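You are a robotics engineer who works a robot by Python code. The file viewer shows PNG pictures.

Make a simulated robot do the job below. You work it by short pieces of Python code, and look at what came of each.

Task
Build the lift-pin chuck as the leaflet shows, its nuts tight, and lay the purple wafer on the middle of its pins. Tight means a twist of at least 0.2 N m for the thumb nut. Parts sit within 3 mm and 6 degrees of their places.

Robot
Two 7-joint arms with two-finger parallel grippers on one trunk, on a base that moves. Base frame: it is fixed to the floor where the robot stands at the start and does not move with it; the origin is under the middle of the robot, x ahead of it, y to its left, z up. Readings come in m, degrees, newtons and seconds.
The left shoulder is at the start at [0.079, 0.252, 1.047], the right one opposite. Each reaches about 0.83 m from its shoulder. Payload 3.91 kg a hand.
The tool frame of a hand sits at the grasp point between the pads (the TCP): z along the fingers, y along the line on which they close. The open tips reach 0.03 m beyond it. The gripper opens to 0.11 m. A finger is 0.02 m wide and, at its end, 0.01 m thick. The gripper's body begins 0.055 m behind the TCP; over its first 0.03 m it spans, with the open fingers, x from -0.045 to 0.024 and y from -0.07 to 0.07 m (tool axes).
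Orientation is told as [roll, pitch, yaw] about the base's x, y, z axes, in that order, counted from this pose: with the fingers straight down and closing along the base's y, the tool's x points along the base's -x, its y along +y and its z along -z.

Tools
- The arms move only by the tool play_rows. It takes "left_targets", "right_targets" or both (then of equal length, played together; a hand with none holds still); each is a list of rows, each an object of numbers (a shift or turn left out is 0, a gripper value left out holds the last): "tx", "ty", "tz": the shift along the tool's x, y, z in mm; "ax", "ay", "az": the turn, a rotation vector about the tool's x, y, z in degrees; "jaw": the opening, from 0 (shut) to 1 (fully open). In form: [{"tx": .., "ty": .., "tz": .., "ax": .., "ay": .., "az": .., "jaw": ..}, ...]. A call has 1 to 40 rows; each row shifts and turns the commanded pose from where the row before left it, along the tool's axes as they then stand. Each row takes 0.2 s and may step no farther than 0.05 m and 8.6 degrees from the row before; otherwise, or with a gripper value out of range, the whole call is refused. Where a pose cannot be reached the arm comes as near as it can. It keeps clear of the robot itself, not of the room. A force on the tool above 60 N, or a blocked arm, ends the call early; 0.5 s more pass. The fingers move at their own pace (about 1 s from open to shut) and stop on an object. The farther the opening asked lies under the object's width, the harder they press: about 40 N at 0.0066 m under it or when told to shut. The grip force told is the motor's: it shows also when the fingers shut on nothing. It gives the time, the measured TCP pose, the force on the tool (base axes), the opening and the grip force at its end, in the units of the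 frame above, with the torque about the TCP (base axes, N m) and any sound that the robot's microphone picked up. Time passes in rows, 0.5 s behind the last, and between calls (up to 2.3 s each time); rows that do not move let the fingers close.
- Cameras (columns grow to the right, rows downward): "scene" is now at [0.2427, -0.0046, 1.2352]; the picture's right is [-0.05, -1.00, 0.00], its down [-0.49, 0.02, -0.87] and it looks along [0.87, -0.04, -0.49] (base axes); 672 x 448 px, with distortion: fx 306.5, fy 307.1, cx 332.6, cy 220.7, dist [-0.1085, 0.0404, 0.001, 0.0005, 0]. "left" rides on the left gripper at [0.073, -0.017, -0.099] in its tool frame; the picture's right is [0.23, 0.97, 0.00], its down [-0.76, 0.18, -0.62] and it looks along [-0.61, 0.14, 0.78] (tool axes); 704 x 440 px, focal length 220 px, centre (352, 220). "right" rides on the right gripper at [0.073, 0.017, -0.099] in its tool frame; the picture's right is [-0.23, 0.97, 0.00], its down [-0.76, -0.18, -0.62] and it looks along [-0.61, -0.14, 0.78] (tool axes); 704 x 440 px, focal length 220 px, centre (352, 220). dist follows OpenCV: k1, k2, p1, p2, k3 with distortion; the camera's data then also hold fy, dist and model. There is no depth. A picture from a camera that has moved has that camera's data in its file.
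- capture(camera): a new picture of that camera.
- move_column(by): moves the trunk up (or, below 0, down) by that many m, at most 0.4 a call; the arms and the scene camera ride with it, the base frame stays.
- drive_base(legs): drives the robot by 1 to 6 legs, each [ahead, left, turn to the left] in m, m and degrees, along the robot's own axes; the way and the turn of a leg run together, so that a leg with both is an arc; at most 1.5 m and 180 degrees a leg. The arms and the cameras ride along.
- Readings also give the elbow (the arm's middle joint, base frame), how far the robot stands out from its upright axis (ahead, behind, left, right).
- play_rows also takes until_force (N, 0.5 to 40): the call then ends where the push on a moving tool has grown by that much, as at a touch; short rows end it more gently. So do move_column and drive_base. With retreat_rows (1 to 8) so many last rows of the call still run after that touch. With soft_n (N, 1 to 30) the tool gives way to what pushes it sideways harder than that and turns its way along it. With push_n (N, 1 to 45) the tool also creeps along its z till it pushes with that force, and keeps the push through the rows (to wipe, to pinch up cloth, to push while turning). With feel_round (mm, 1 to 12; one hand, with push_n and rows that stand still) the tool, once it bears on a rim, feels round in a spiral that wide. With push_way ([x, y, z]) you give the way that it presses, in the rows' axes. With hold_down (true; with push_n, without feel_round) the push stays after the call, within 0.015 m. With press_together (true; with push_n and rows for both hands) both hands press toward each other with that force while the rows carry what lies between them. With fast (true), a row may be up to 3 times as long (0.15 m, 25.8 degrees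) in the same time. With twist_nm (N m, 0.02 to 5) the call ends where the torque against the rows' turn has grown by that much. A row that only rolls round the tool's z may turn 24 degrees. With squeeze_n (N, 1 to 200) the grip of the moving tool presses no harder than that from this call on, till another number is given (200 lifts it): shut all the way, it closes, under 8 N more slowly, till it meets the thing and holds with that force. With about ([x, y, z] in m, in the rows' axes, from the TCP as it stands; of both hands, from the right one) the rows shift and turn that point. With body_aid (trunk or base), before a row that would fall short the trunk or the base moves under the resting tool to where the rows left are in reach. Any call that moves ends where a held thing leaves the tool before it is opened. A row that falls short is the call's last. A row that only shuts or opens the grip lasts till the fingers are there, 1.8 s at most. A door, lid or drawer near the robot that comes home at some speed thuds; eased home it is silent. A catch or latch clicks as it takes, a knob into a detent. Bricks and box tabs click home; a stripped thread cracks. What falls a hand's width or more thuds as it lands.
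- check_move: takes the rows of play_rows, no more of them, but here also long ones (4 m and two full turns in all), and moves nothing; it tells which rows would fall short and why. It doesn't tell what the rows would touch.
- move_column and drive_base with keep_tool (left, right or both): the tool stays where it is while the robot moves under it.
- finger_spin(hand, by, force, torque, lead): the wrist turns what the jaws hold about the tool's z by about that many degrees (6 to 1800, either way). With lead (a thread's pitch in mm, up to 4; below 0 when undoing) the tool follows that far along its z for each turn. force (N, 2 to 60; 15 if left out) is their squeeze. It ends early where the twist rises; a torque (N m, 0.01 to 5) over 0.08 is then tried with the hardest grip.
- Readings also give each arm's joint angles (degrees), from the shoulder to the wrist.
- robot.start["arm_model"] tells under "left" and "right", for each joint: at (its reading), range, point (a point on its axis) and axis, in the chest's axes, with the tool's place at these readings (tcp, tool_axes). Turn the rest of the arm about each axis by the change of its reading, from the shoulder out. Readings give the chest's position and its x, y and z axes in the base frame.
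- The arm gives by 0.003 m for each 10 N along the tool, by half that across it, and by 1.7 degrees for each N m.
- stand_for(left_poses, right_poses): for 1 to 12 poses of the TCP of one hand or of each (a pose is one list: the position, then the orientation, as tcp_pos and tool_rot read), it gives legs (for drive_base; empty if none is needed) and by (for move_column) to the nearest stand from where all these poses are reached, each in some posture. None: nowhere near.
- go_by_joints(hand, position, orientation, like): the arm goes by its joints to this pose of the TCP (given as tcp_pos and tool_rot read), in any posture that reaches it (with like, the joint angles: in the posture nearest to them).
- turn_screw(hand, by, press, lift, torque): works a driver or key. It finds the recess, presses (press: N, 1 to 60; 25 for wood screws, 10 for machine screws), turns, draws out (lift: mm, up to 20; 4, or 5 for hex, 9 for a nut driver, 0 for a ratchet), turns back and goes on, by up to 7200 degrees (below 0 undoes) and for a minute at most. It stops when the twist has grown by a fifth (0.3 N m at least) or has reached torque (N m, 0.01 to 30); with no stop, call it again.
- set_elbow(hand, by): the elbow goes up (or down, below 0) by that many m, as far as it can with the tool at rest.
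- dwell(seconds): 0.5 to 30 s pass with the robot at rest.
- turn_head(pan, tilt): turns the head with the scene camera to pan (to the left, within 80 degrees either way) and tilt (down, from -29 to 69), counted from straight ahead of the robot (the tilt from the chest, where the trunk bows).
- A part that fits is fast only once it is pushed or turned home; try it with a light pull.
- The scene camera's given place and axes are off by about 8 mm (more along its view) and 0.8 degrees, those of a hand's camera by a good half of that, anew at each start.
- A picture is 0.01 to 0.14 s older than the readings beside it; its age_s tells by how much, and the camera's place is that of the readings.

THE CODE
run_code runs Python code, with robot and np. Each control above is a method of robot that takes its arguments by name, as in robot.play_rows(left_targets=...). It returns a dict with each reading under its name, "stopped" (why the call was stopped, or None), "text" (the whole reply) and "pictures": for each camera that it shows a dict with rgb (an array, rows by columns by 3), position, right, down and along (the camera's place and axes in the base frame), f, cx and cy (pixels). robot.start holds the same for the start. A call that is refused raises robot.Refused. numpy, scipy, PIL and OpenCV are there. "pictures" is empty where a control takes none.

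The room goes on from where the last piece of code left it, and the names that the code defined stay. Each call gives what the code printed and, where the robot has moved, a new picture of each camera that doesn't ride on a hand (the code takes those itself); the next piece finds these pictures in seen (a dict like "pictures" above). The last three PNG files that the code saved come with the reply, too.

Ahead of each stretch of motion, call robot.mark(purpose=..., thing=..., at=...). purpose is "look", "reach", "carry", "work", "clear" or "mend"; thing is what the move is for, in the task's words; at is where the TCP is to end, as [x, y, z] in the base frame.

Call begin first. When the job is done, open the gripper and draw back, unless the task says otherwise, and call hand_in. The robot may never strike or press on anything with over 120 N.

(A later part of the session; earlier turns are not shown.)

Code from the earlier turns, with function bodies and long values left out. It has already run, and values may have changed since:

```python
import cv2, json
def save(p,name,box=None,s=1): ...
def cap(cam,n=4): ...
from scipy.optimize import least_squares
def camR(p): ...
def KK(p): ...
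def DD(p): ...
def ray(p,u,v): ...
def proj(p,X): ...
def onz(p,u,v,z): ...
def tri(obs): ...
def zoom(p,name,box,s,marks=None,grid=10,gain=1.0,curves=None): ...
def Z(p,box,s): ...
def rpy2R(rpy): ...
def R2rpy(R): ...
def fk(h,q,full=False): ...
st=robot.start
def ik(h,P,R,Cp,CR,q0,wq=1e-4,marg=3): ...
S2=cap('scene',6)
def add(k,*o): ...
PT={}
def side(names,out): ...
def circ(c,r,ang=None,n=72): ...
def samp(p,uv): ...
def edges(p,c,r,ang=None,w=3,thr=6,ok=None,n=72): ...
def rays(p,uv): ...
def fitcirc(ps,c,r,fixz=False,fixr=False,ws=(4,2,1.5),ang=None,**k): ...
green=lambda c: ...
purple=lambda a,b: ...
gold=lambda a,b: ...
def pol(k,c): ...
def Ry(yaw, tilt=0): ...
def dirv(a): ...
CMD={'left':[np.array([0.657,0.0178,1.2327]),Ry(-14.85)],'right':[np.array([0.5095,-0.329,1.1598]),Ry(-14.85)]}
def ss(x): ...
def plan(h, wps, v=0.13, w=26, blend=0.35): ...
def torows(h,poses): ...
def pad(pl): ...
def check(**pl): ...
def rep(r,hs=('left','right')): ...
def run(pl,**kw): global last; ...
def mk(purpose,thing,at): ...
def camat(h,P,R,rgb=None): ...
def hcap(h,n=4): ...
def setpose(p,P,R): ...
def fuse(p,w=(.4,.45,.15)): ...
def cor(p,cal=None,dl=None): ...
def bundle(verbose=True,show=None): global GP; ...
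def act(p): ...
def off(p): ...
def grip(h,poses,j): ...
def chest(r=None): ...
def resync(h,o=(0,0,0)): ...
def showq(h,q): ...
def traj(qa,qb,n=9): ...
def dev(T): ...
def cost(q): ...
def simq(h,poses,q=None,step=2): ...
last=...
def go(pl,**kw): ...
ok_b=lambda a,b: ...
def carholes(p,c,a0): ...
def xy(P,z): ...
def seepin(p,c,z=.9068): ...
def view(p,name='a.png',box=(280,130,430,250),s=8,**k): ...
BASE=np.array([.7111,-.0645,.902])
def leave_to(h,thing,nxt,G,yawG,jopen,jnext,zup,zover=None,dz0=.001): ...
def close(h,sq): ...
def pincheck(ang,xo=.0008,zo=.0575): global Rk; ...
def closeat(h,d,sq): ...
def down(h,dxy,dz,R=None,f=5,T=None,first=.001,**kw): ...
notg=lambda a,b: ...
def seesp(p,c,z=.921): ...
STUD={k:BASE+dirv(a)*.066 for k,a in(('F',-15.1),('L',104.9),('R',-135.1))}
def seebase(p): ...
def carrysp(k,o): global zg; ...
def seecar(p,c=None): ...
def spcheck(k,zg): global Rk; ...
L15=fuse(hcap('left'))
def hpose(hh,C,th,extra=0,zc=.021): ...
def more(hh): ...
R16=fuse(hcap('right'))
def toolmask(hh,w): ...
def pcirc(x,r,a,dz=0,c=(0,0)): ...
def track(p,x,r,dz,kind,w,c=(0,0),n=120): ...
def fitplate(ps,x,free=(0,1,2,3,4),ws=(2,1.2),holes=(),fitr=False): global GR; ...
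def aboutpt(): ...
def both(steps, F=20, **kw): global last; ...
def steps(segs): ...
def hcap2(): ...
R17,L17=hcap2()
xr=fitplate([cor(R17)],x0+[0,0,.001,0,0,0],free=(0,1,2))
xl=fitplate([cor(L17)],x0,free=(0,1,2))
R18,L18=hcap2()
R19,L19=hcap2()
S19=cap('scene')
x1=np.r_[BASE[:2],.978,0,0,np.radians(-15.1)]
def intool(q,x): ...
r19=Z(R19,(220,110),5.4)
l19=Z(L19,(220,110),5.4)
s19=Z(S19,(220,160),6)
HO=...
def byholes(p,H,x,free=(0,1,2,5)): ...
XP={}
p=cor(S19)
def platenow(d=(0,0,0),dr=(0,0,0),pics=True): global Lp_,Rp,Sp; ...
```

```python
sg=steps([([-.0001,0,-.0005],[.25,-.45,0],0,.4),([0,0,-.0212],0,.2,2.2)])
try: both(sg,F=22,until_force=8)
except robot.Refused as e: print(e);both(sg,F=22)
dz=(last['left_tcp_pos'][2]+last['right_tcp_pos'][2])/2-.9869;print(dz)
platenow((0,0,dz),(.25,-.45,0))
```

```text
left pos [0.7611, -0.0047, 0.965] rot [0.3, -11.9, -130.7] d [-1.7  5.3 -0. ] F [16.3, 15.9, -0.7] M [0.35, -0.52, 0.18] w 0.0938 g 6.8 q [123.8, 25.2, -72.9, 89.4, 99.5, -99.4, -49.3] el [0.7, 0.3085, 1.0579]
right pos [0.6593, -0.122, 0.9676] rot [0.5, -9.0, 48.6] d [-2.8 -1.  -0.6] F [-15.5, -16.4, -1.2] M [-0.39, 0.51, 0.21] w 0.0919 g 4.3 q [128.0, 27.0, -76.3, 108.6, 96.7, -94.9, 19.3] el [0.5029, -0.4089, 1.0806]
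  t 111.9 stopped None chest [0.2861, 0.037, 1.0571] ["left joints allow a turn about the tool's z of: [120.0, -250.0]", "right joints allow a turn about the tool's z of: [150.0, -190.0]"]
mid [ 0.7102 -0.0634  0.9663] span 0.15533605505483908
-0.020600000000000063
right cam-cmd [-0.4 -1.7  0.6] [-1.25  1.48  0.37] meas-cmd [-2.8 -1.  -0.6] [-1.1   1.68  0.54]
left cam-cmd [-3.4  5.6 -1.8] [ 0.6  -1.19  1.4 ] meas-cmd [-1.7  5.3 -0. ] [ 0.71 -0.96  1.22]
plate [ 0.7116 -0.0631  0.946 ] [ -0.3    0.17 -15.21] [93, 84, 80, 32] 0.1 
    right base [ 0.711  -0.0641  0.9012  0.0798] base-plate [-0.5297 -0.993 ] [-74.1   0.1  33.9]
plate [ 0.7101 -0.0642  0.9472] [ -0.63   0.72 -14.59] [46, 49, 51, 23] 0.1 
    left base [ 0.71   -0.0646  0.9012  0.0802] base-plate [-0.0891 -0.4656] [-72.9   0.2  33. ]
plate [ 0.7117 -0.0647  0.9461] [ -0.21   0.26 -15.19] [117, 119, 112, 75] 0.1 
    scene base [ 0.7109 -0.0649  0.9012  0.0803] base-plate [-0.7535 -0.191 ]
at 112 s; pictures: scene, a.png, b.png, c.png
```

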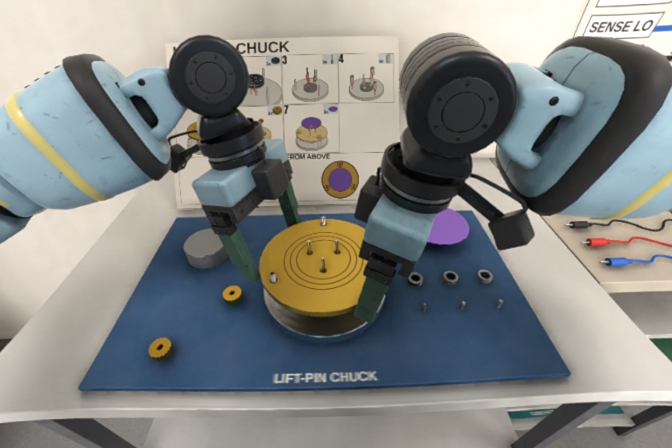

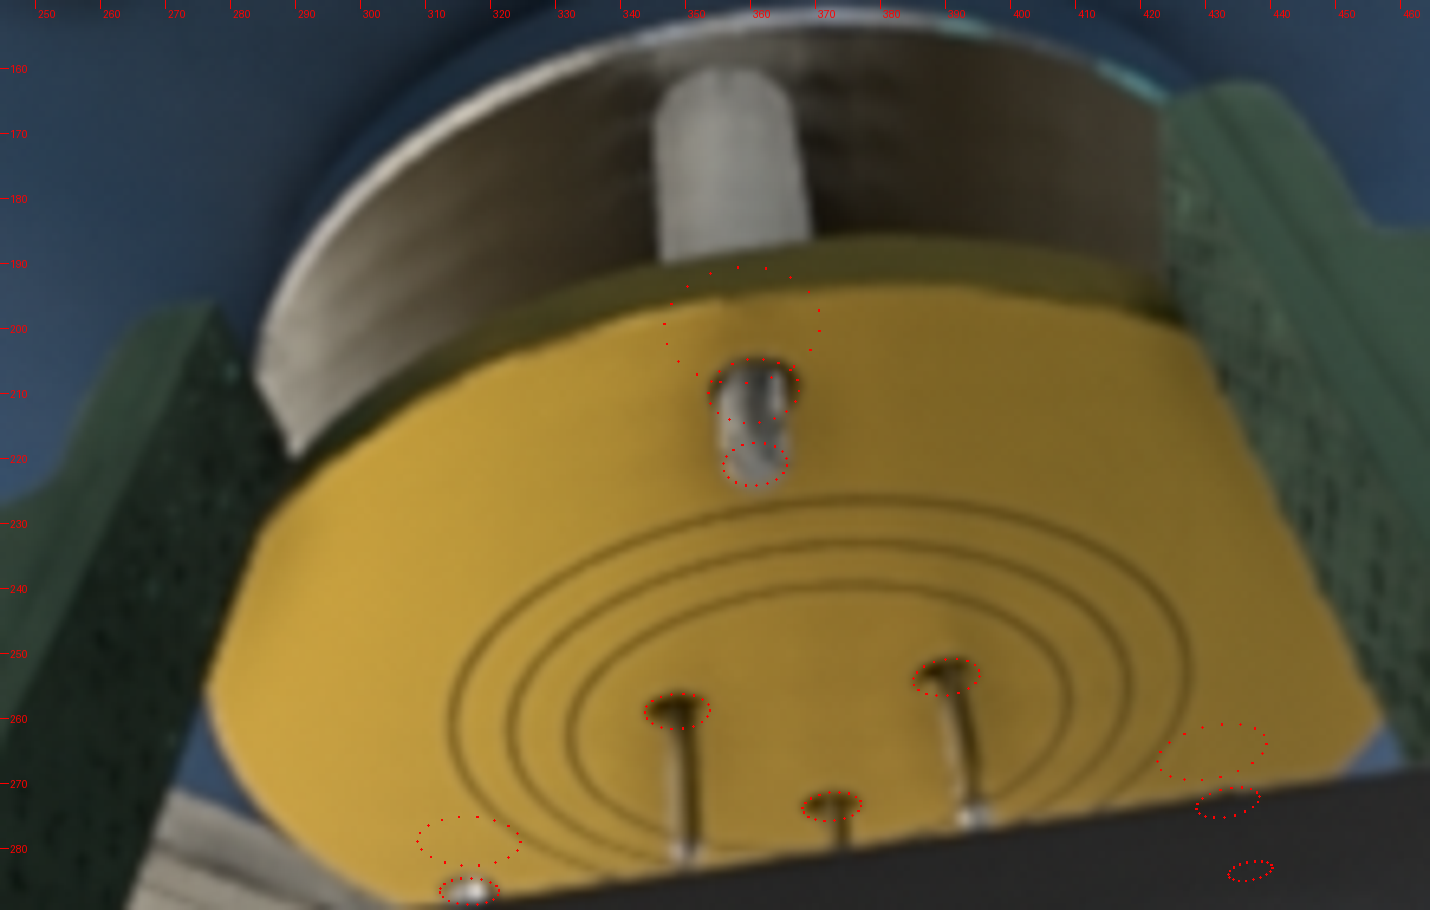

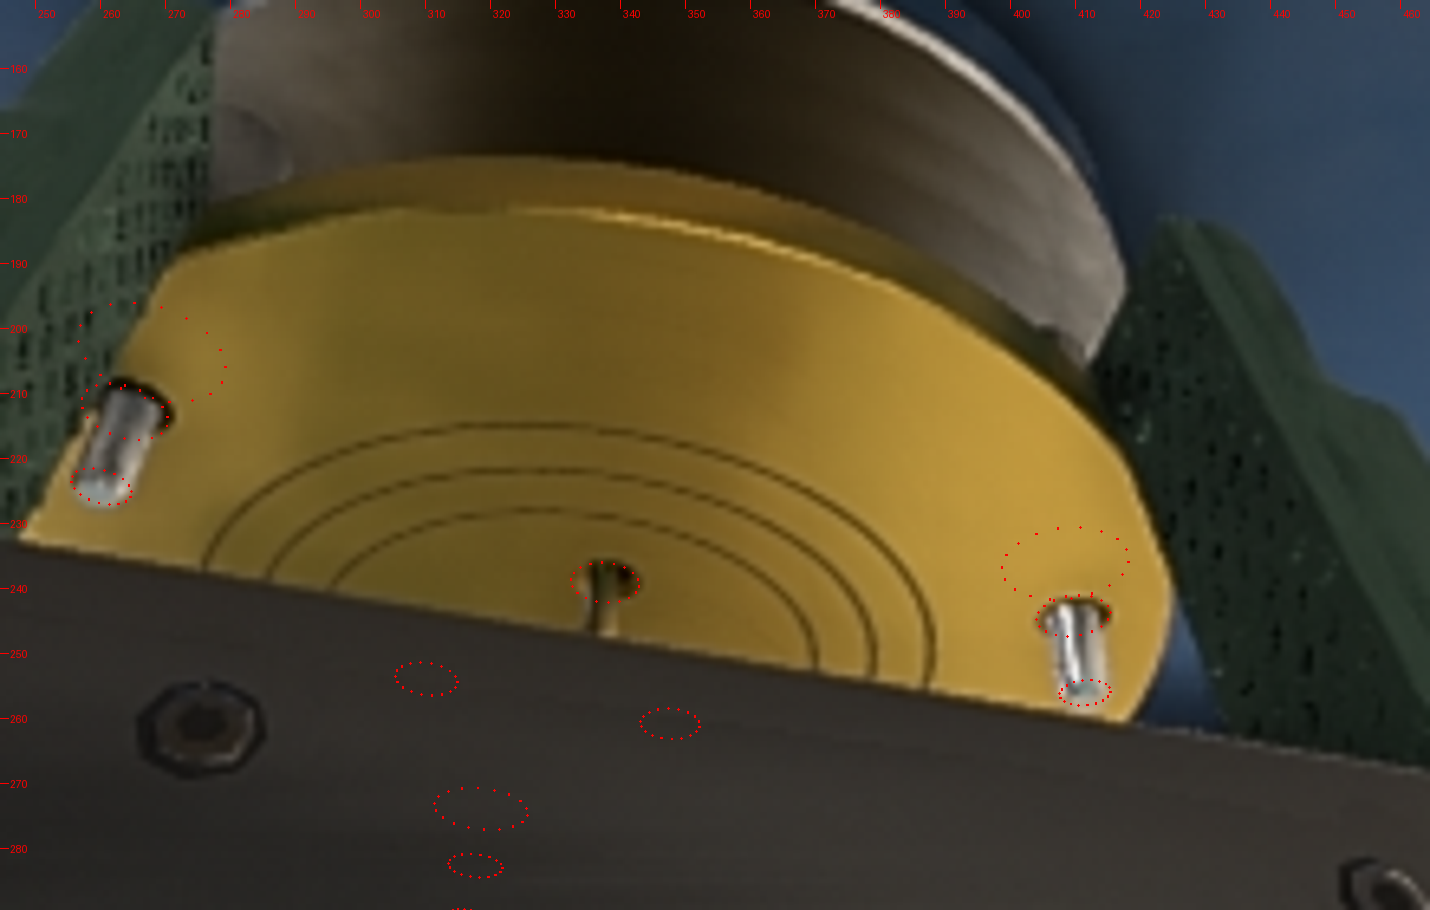

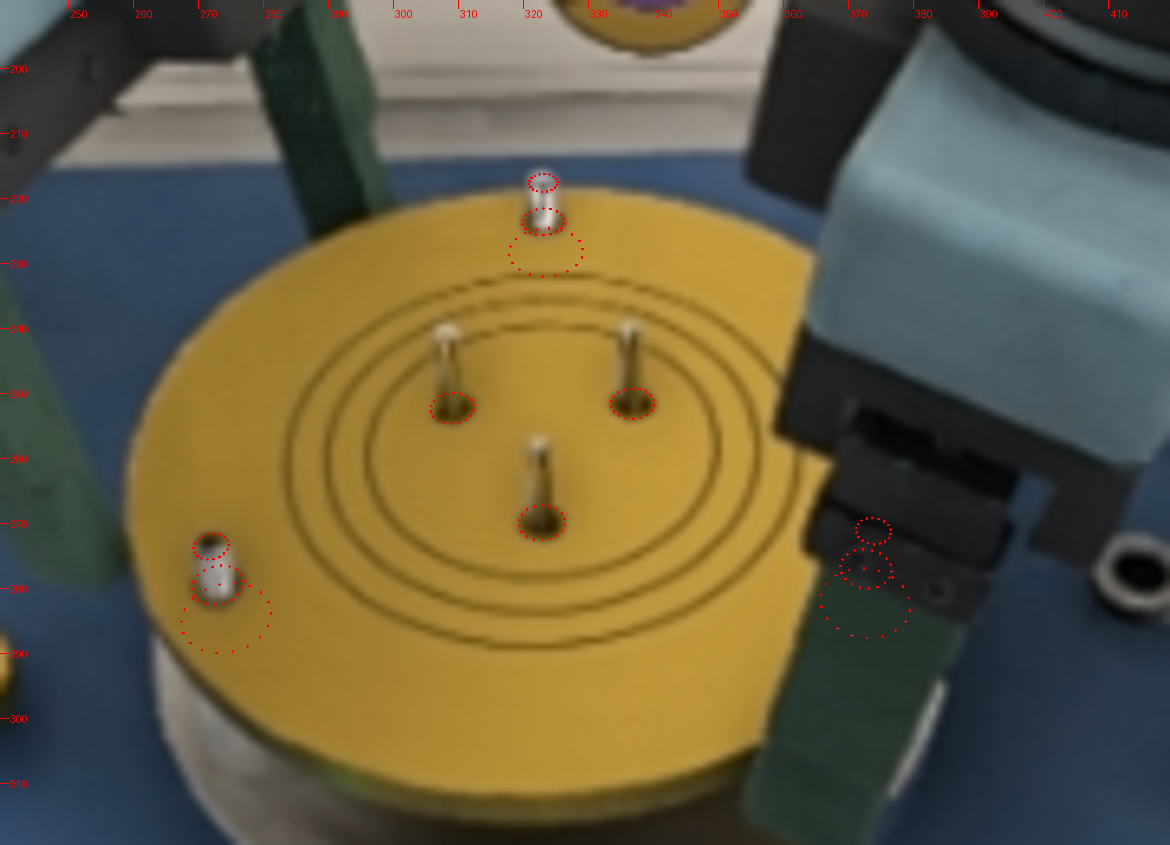

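```python
for hh in CMD: CMD[hh][0]=np.array(last[hh+'_tcp_pos'])
mk('clear','gold top plate',CMD['right'][0]-dirv(49)*.028+[0,0,.035])
go({'right':plan('right',[dict(P=CMD['right'][0]-dirv(49)*.028,T=1.0),dict(P=CMD['right'][0]-dirv(49)*.028+[0,0,.04],T=.8,blend=.6)]),'left':plan('left',[dict(P=CMD['left'][0]+dirv(49)*.028,T=1.0),dict(P=CMD['left'][0]+dirv(49)*.028+dirv(75)*.02+[0,0,.015],T=.8,blend=.6)])})
R20,L20=hcap2()
p=cor(R16);s=STUD['L']
zoom(p,'a.png',(620,80,704,165),12,marks=proj(p,[xy(s+dirv(-45)*.003,z) for z in np.arange(.944,.958,.002)]))
zoom(p,'b.png',(455,150,600,250),8,gain=1.8,curves=[proj(p,circ(xy(PT['nutB']+[0,.002,0],z),r,n=36)) for z,r in((.9,.0123),(.892,.0123),(.885,.008))])
zoom(L15,'c.png',(510,90,680,230),7)
```

```text
7 rows: every row is in reach
right pos [0.6451, -0.1391, 1.0088] rot [-0.2, -11.0, 48.4] d [4.2 4.  1.2] F [0.5, -1.2, -0.3] M [-0.01, 0.02, 0.01] w 0.0911 g 0.2 q [130.7, 30.5, -72.2, 110.9, 100.4, -97.4, 19.7] el [0.4912, -0.4268, 1.0934]
left pos [0.778, 0.0295, 0.9805] rot [0.0, -13.0, -131.9] d [-6.6 -6.3  0.5] F [-0.2, 0.7, 0.5] M [-0.01, 0.03, 0.01] w 0.0923 g 0.0 q [124.2, 29.2, -70.8, 88.2, 101.5, -102.5, -54.7] el [0.6972, 0.3307, 1.0646]
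  t 113.7 stopped None chest [0.2858, 0.0371, 1.0571] ["left joints allow a turn about the tool's z of: [110.0, -230.0]", "right joints allow a turn about the tool's z of: [160.0, -190.0]"]
right cam-cmd [5.1 2.8 0.7] [-0.09 -0.08  0.02] meas-cmd [4.2 4.  1.2] [-0.06 -0.16  0.21]
left cam-cmd [-8.3 -5.4 -0.6] [-0.02 -0.2   0.03] meas-cmd [-6.6 -6.3  0.5] [ 0.07 -0.01 -0.05]
at 114 s; pictures: scene, a.png, b.png, c.png
```

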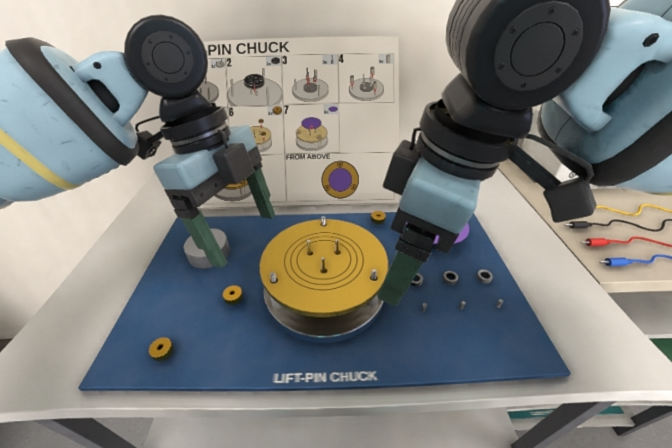

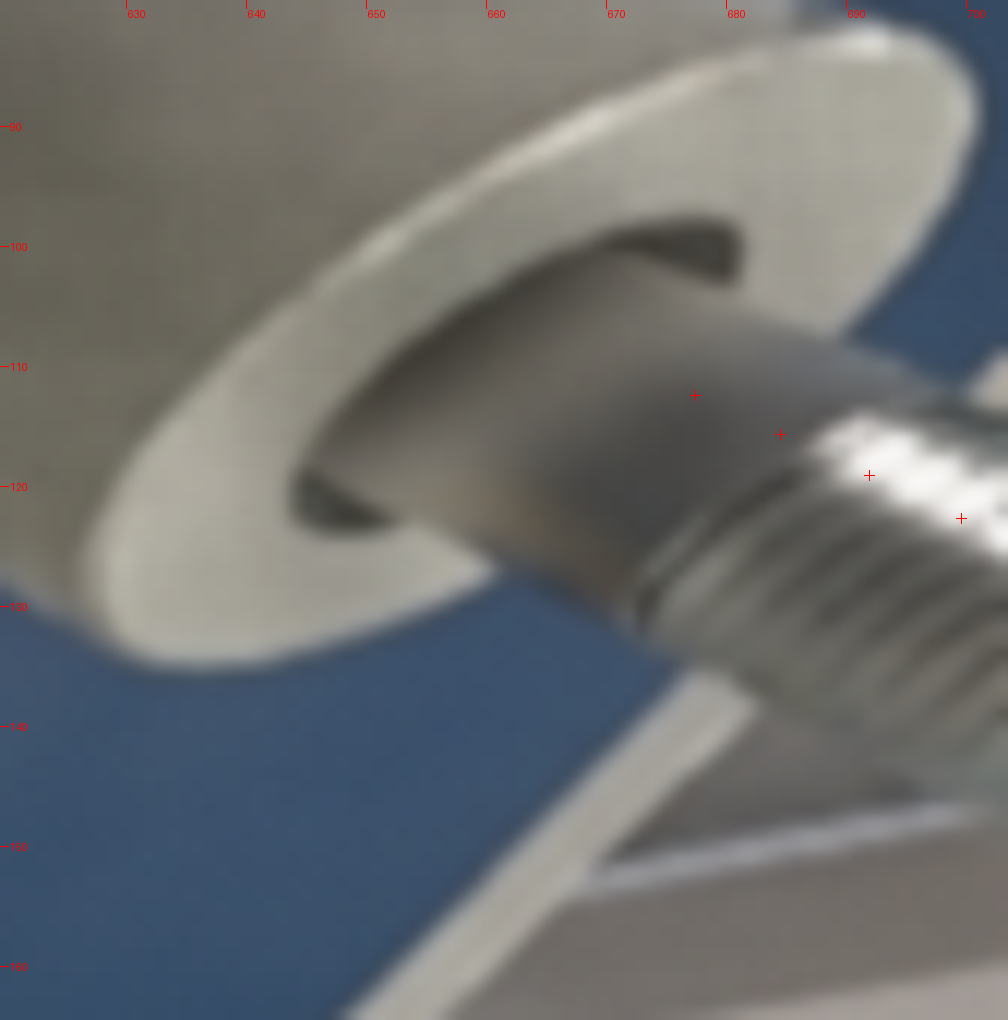

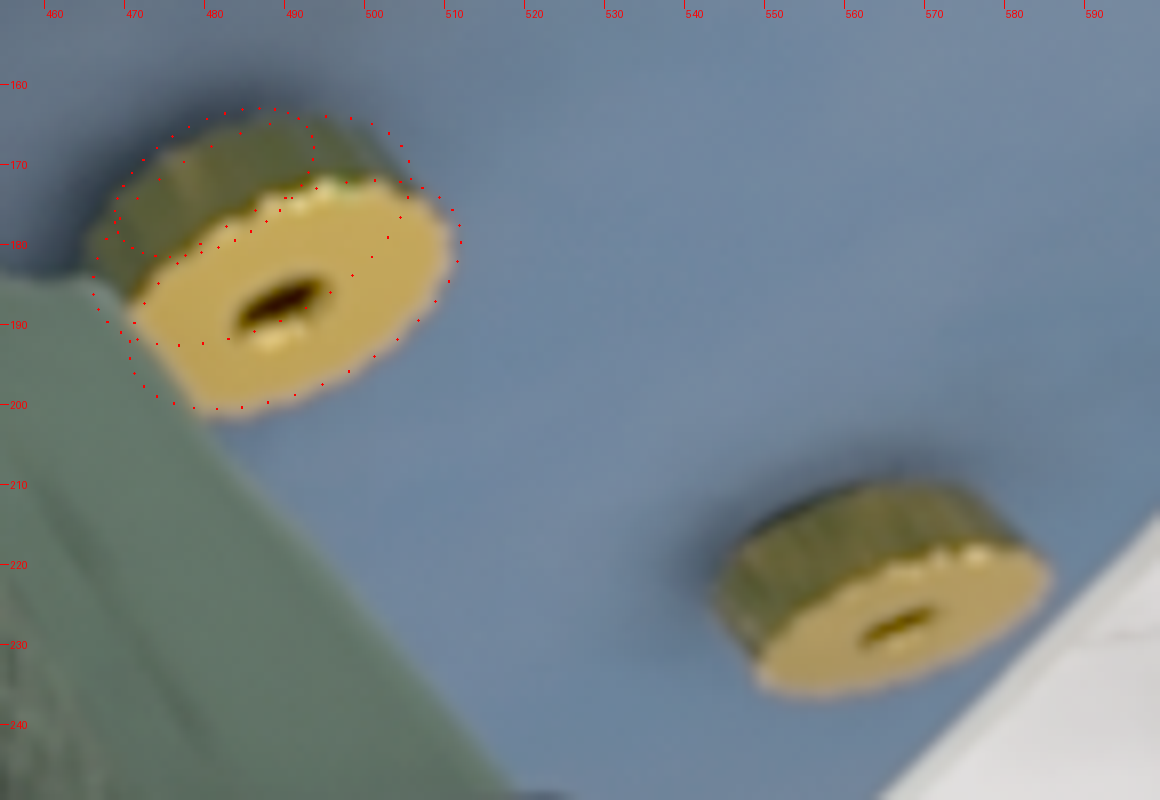

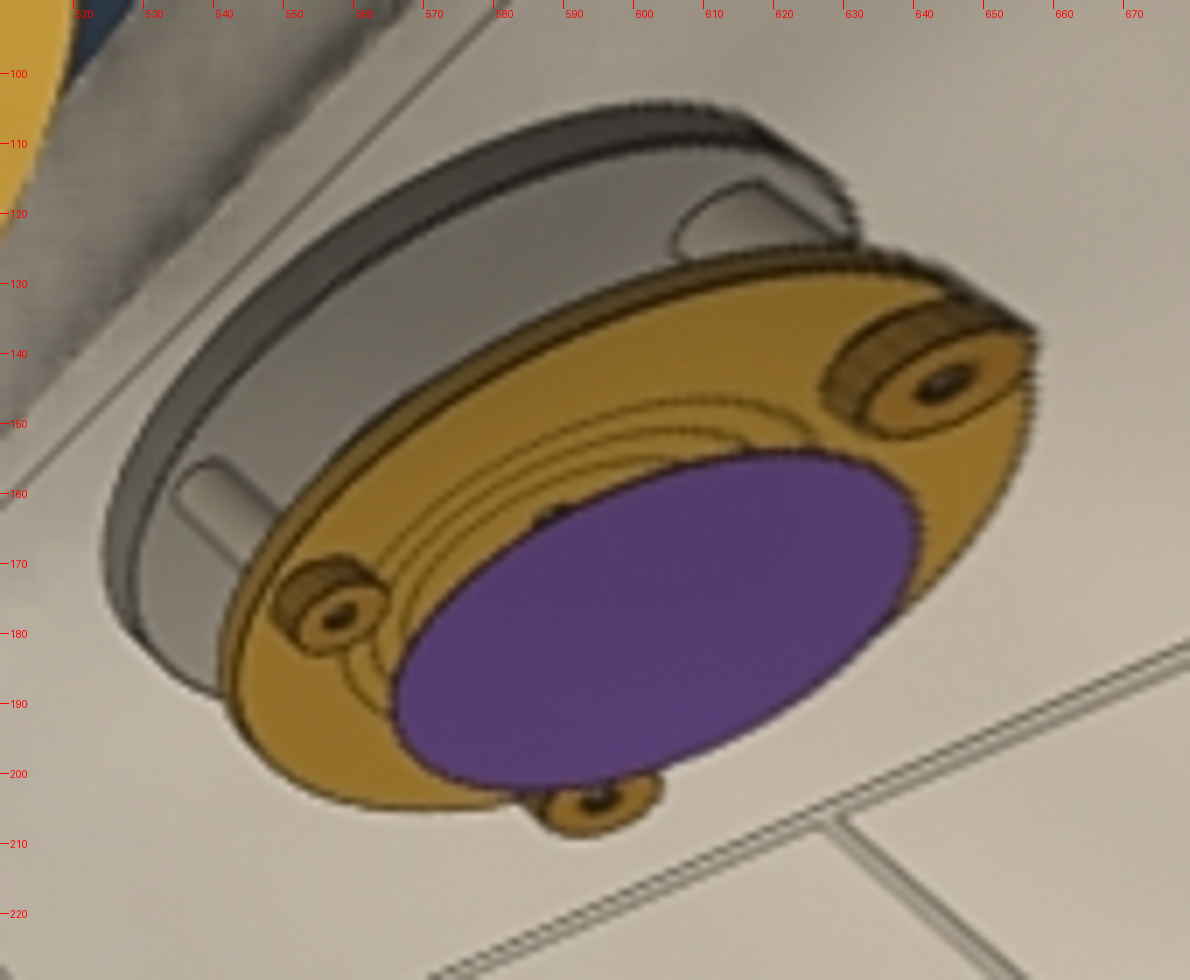

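```python
for q in(R20,L20): CMD[q['cam']][0]=q['tcp'][0].copy()
CMD['right'][0]+=[0,-.0006,0]
GA=xy(PT['nutA'],.9197);GC=xy(PT['nutC'],.9197)
mk('reach','thumb nut',GA)
go(dict(left=plan('left',[dict(P=xy(GA,.975),R=Ry(-115),jaw=.042,T=1.6),dict(P=GA,T=1.1,blend=.3)]),right=plan('right',[dict(P=xy(GC,1.005),R=Ry(15),jaw=.042,T=1.7),dict(P=GC,T=1.2,blend=.25)])))
def seenut(p,c,z=.9,**k):
    return fitcirc([p],xy(c,z),.0122,fixz=True,ws=(5,2,1.5),ok=lambda a,b:a[0]>a[2]*1.6 and a[0]>b[0]+15 and not green(a),**k)
NP={}
for hh,k,n in(('left','nutA','a.png'),('right','nutC','b.png')):
    q=fuse(hcap(hh));p=cor(q);x=seenut(p,PT[k]);NP[hh]=x[0][:3]-act(q)[0];print(x,'rel',NP[hh]*1e3,intool(q,x[0]))
    view(p,n,s=6,curves=[proj(p,circ(x[0][:3],r,n=36)) for r in(x[0][3],.003)])
```

```text
13 rows: every row is in reach
left pos [0.6716, 0.1387, 0.9182] rot [0.1, 0.1, -115.0] d [-1.1 -0.4 -1.5] F [0.3, -1.6, 0.7] M [0.02, 0.03, -0.01] w 0.0414 g 0.1 q [125.1, 49.9, -80.2, 127.2, 97.8, -98.2, -22.2] el [0.6559, 0.4445, 1.0619]
right pos [0.8263, -0.1873, 0.919] rot [-0.1, -0.1, 15.2] d [ 0.8  2.1 -0.7] F [-0.5, 0.4, 0.1] M [0.0, -0.03, 0.01] w 0.042 g 0.1 q [127.3, 10.3, -85.4, 57.1, 90.4, -96.7, 16.9] el [0.5514, -0.3239, 1.0734]
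  t 116.7 stopped None chest [0.2858, 0.0371, 1.0575] ["left joints allow a turn about the tool's z of: [150.0, -190.0]", "right joints allow a turn about the tool's z of: [150.0, -180.0]"]
left cam-cmd [-1.6 -0.2 -2.3] [-0.05 -0.23  0.05] meas-cmd [-1.1 -0.4 -1.5] [ 0.05 -0.13 -0.  ]
(array([0.6722, 0.1395, 0.9   , 0.0122]), [72], 0.19) rel [  0.2435   0.6758 -18.6809] [ 0.7 -0.1 18.7]
right cam-cmd [ 1.1 -0.2  0.6] [-0.12 -0.12  0.08] meas-cmd [ 0.8  2.1 -0.7] [-0.07 -0.12  0.2 ]
(array([ 0.8264, -0.1892,  0.9   ,  0.0123]), [72], 0.15) rel [  0.3696  -0.6961 -19.4692] [-0.2 -0.7 19.5]
at 117 s; pictures: scene, a.png, b.png
```

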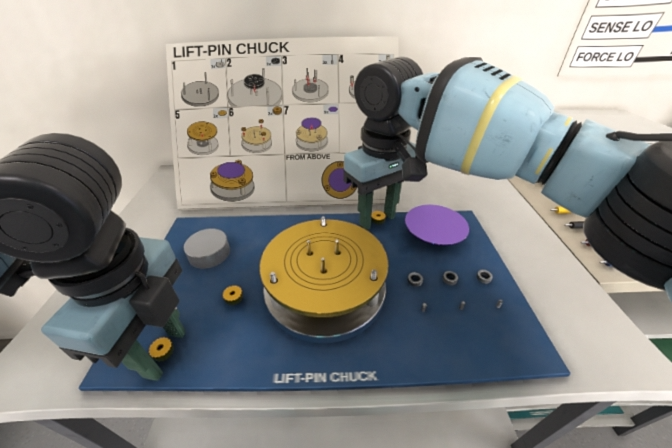

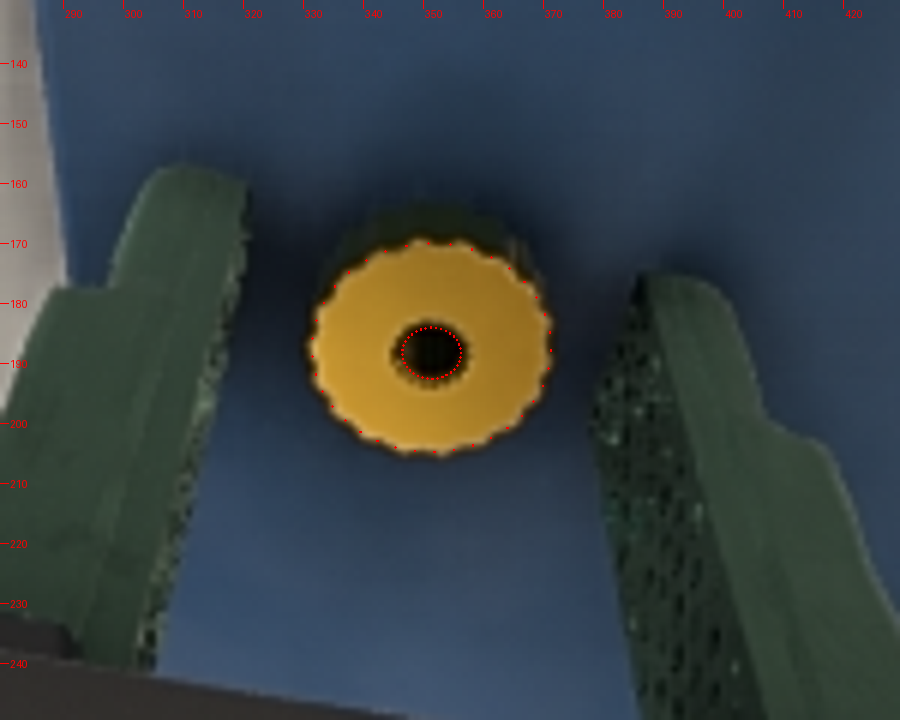

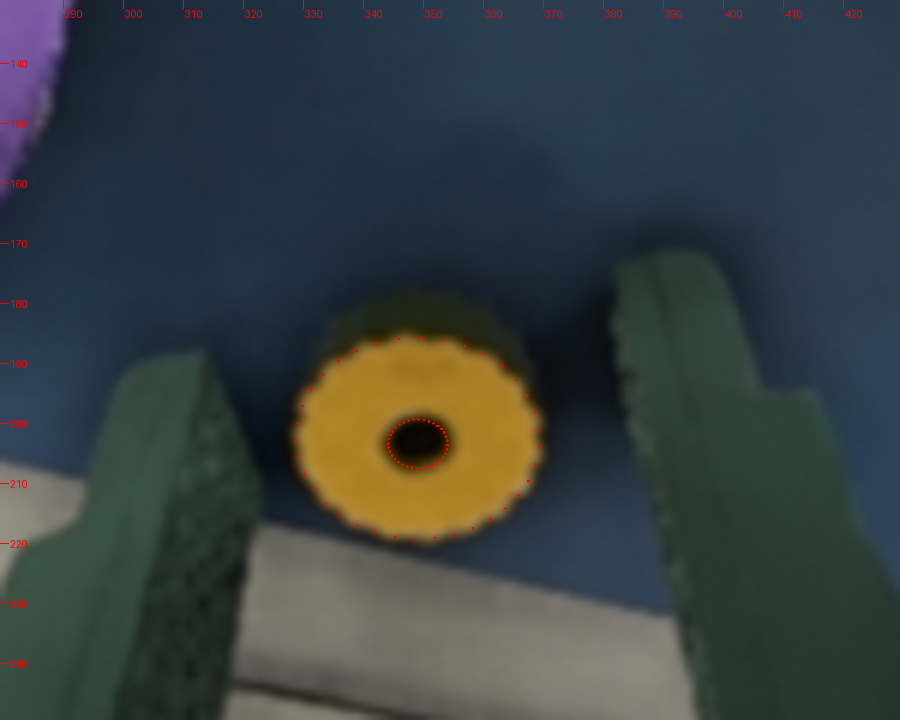

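```python
ANG={'F':0,'L':120,'R':240}
XC=np.r_[.7111,-.0644,.9462,0,0,np.radians(-15.1)]
def nutcheck(hh,k,zn):
    global Rk,XK
    Rk=fuse(hcap(hh));Rk['mask']=toolmask(hh,last[hh+'_gripper_width']);Pa,Ra=act(Rk)
    cv2.fillConvexPoly(Rk['mask'],cv2.convexHull(proj(cor(Rk),np.r_[circ(Pa-[0,0,zn],.015),circ(Pa-[0,0,zn+.009],.015)]).astype(np.int32)),1)
    p=cor(Rk);XK=x=fitplate([p],XC,free=(0,1,2),ws=(3,2,1.2));n=seenut(p,Pa,Pa[2]-zn);n2=fitcirc([p],n[0][:3],.0034,fixz=True,ws=(2,1.5));print('nut',n,n2,intool(Rk,n2[0]))
    s=pcirc(x,.066,np.array([ANG[k]]))[0];print('stud-nut',(s-n2[0][:3])[:2]*1e3,'stud-axis',(s-Pa-Ra[:,2]*(zn+.01))[:2]*1e3,'gap',(Pa[2]-zn-.015-s[2]-.0113)*1e3)
    view(p,'a.png',box=(295,135,410,230),s=9,curves=[proj(p,circ(n2[0][:3],r,n=36)) for r in(.0034,.0122)]+[proj(p,circ(s+[0,0,z],r,n=24)) for z,r in((0,.0045),(.0113,.003))])
    return s-n2[0][:3]
def carrynut(hh,k,zn,o):
    P=CMD[hh][0];T=xy(STUD[k],.9575+.007+.015+zn)+o
    assert .021<last[hh+'_gripper_width']<.026
    mk('carry','thumb nut',T-[0,0,.008]);d=np.linalg.norm((T-P)[:2])
    go({hh:plan(hh,[dict(P=xy(P,1.016),T=1.0),dict(P=xy(T,1.016),T=max(1.3,d/.14),blend=.4),dict(P=T,T=.6,blend=.4)])})
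    return nutcheck(hh,k,zn)
close('left',20)
e=carrynut('left','L',.0187,[.0004,0,.001])
```

```text
left pos [0.6714, 0.1389, 0.9181] rot [0.1, 0.0, -115.0] d [-1.3 -0.2 -1.6] F [-0.1, -0.4, -1.0] M [0.0, -0.01, 0.01] w 0.0242 g 19.5 q [125.1, 49.9, -80.2, 127.2, 97.8, -98.2, -22.2] el [0.6559, 0.4445, 1.0619]
  t 118.1 stopped None chest [0.2857, 0.0371, 1.0575] ['left_mean force: [0.01, 0.27, -0.01]', 'right_mean force: [-0.08, 0.1, 0.34]', "left joints allow a turn about the tool's z of: [150.0, -190.0]"]
12 rows: every row is in reach
left pos [0.6961, -0.0006, 0.9979] rot [0.1, 0.1, -115.0] d [ 1.6  0.1 -1.3] F [0.1, -0.3, -0.7] M [0.04, 0.03, 0.0] w 0.0242 g 18.9 q [136.9, 23.8, -81.9, 101.5, 105.1, -100.6, -20.1] el [0.6908, 0.3004, 1.1253]
  t 120.8 stopped None chest [0.2872, 0.0376, 1.0579] ["left joints allow a turn about the tool's z of: [150.0, -200.0]"]
left cam-cmd [-0.3  0.9 -1.6] [-0.09 -0.25  0.07] meas-cmd [ 1.6  0.1 -1.3] [ 0.05 -0.13 -0.  ]
plate [ 0.7102 -0.0648  0.946 ] [  0.    0.  -15.1] [43, 49, 36, 50] 0.1 
nut (array([ 0.6957, -0.0001,  0.9797,  0.0121]), [52], 0.19) (array([ 0.6955, -0.0002,  0.9797,  0.0039]), [72], 0.07) [ 0.4  0.1 18.7]
stud-nut [-2.3172 -0.8433] stud-axis [-2.0496 -0.4994] gap 7.395154241215929
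at 121 s; pictures: scene, a.png
```

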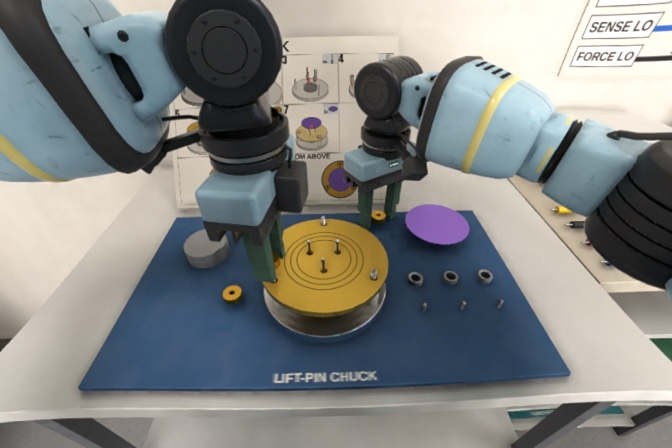

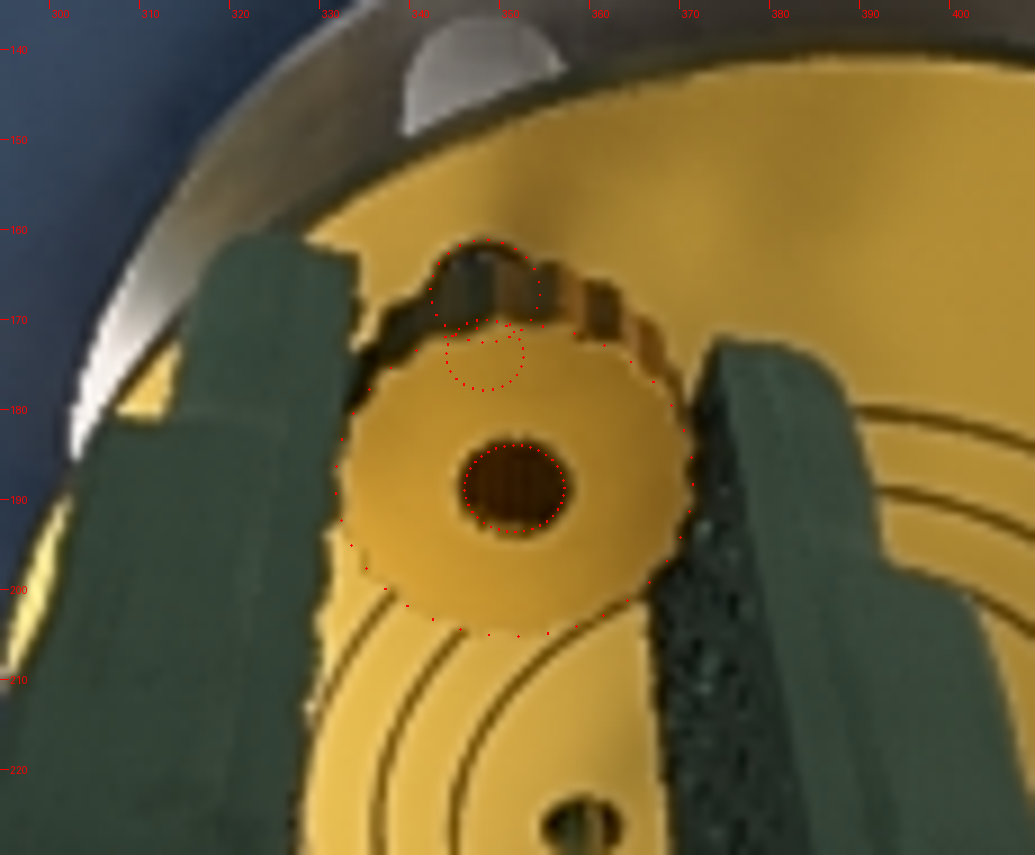

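```python
d=down('left',(-.0022,-.0007),.013,f=4,first=.002,T=1.2)
e=nutcheck('left','L',.0187)
zoom(cap('scene'),'b.png',(235,235,325,310),9)
```

```text
8 rows: every row is in reach
left pos [0.6922, -0.0017, 0.9837] rot [0.1, 0.1, -115.0] d [-0.1 -0.3 -2.5] F [0.2, 0.2, -0.3] M [0.01, -0.01, 0.03] w 0.0242 g 19.4 q [135.5, 23.9, -82.5, 102.9, 103.8, -99.5, -19.3] el [0.6943, 0.3001, 1.1155]
  t 122.8 stopped None chest [0.2871, 0.0377, 1.0579] ["left joints allow a turn about the tool's z of: [150.0, -200.0]"]
went down 14.2
left cam-cmd [-0.6  0.4 -2.3] [-0.06 -0.2   0.04] meas-cmd [-0.1 -0.3 -2.5] [ 0.05 -0.13 -0.  ]
plate [ 0.7097 -0.0649  0.9462] [  0.    0.  -15.1] [45, 50, 39, 44] 0.09 
nut (array([ 0.6927, -0.0011,  0.966 ,  0.0121]), [53], 0.19) (array([ 0.6925, -0.0011,  0.966 ,  0.0038]), [68], 0.06) [ 0.4  0.1 18.7]
stud-nut [0.2582 0.0661] stud-axis [0.5476 0.4013] gap -6.5001847488641795
at 123 s; pictures: scene, a.png, b.png
```

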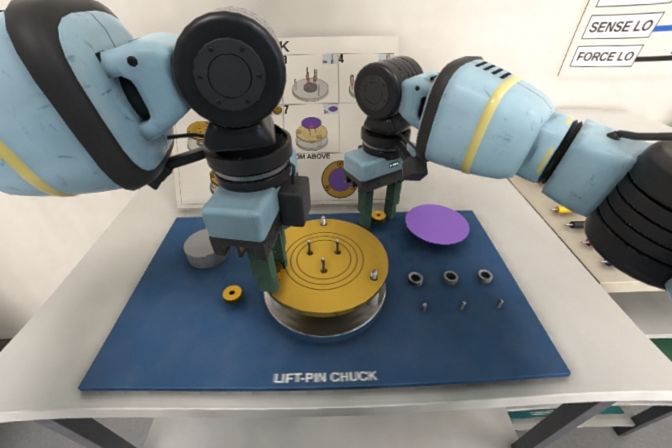

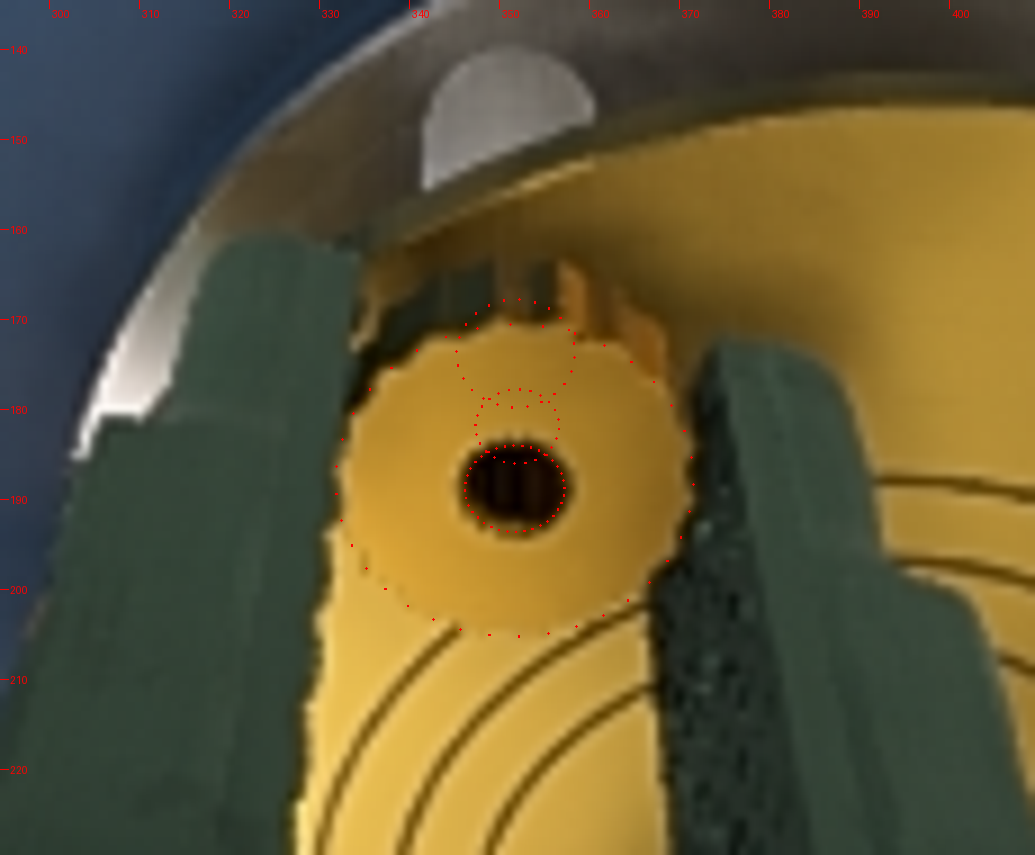

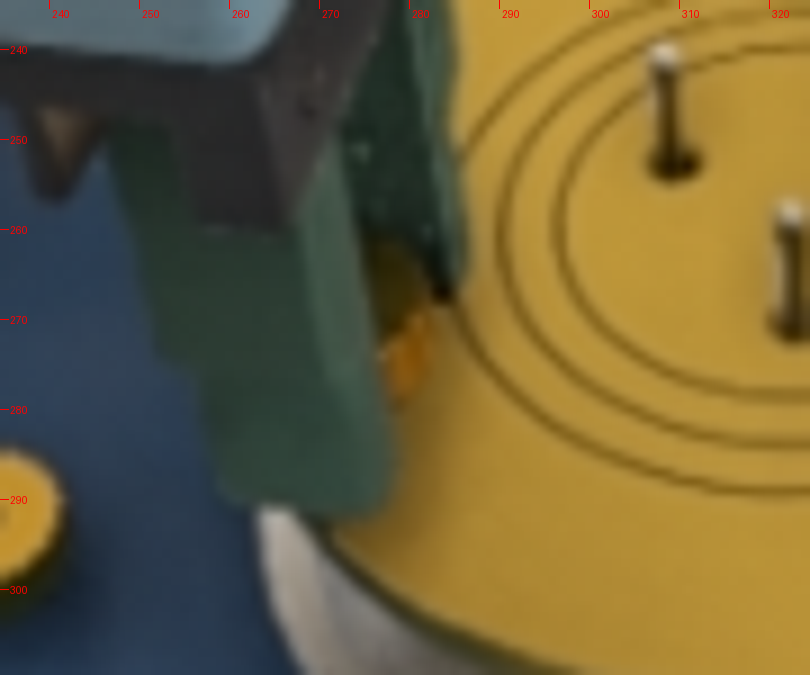

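```python
d=down('left',(.0003,.0002),.006,f=4,first=.001,T=1.0)
e=nutcheck('left','L',.0187)
```

```text
7 rows: every row is in reach
left pos [0.6929, -0.0017, 0.9823] rot [0.1, 0.0, -115.0] d [ 0.3 -0.5  2.1] F [0.4, -0.8, 0.0] M [0.02, 0.05, -0.04] w 0.0242 g 19.1 q [135.2, 24.0, -82.6, 103.0, 103.5, -99.3, -19.3] el [0.6936, 0.3013, 1.1155]
  t 124.4 stopped stopped in row 6 (left hand): the force on the tool changed by as much as was asked; the commanded pose now lies on the row's line, as far along as the tool got chest [0.2871, 0.0376, 1.0579] ["left joints allow a turn about the tool's z of: [150.0, -200.0]", "stopped in row 6 (left hand): the force on the tool changed by as much as was asked; the commanded pose now lies on the row's line, as far along as the tool got"]
went down 1.4
left cam-cmd [-0.8 -0.5 -0.5] [-0.14 -0.26  0.04] meas-cmd [ 0.3 -0.5  0.4] [-0.04 -0.09  0.  ]
plate [ 0.7096 -0.0647  0.9462] [  0.    0.  -15.1] [41, 49, 40, 43] 0.1 
nut (array([ 0.6931, -0.001 ,  0.9633,  0.0121]), [49], 0.19) (array([ 0.693 , -0.001 ,  0.9633,  0.0038]), [72], 0.07) [ 0.6  0.1 18.7]
stud-nut [-0.3074  0.1232] stud-axis [-0.0034  0.6369] gap -9.16196627992485
at 124 s; pictures: scene, a.png
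```

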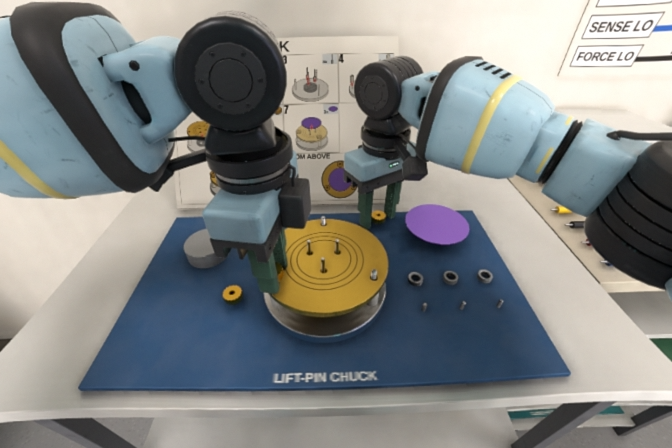

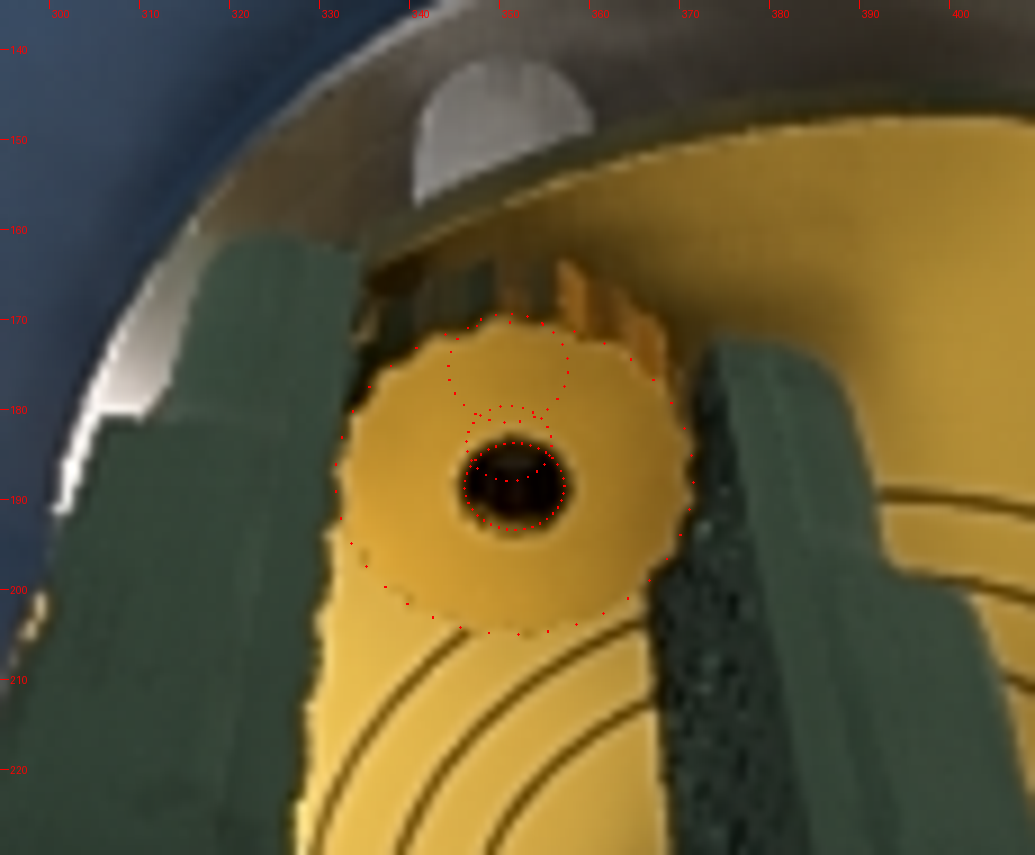

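```python
Sb=cap('scene')
mk('work','thumb nut',np.array(last['left_tcp_pos'])-[0,0,.002])
last=robot.finger_spin(hand='left',by=1260,force=15,torque=0.3,lead=1.0)
rep(last,['left'])
print([k for k in last if k not in st])
q=cap('left');view(q,'a.png',box=(270,120,440,240),s=7)
zoom(cap('scene'),'b.png',(230,200,410,345),6)
```

```text
left pos [0.6939, 0.0004, 0.9788] rot [0.4, 0.2, -115.0] d [ 1.3  1.6 -3.1] F [-0.2, -0.4, 0.4] M [0.01, -0.03, 0.01] w 0.0383 g 0.1 q [119.4, 19.9, -63.7, 103.5, 91.9, -115.2, -17.1] el [0.7027, 0.2781, 1.0375]
  t 179.9 stopped None chest [0.2864, 0.0367, 1.0551] ['left_mean force: [-0.25, -0.07, -0.38]', 'right_mean force: [-0.1, -0.37, 0.19]', 'fingers rolled: 1260.0', 'strokes: 9']
['left_mean force', 'right_mean force', 'fingers rolled', 'strokes']
at 180 s; pictures: scene, a.png, b.png
```

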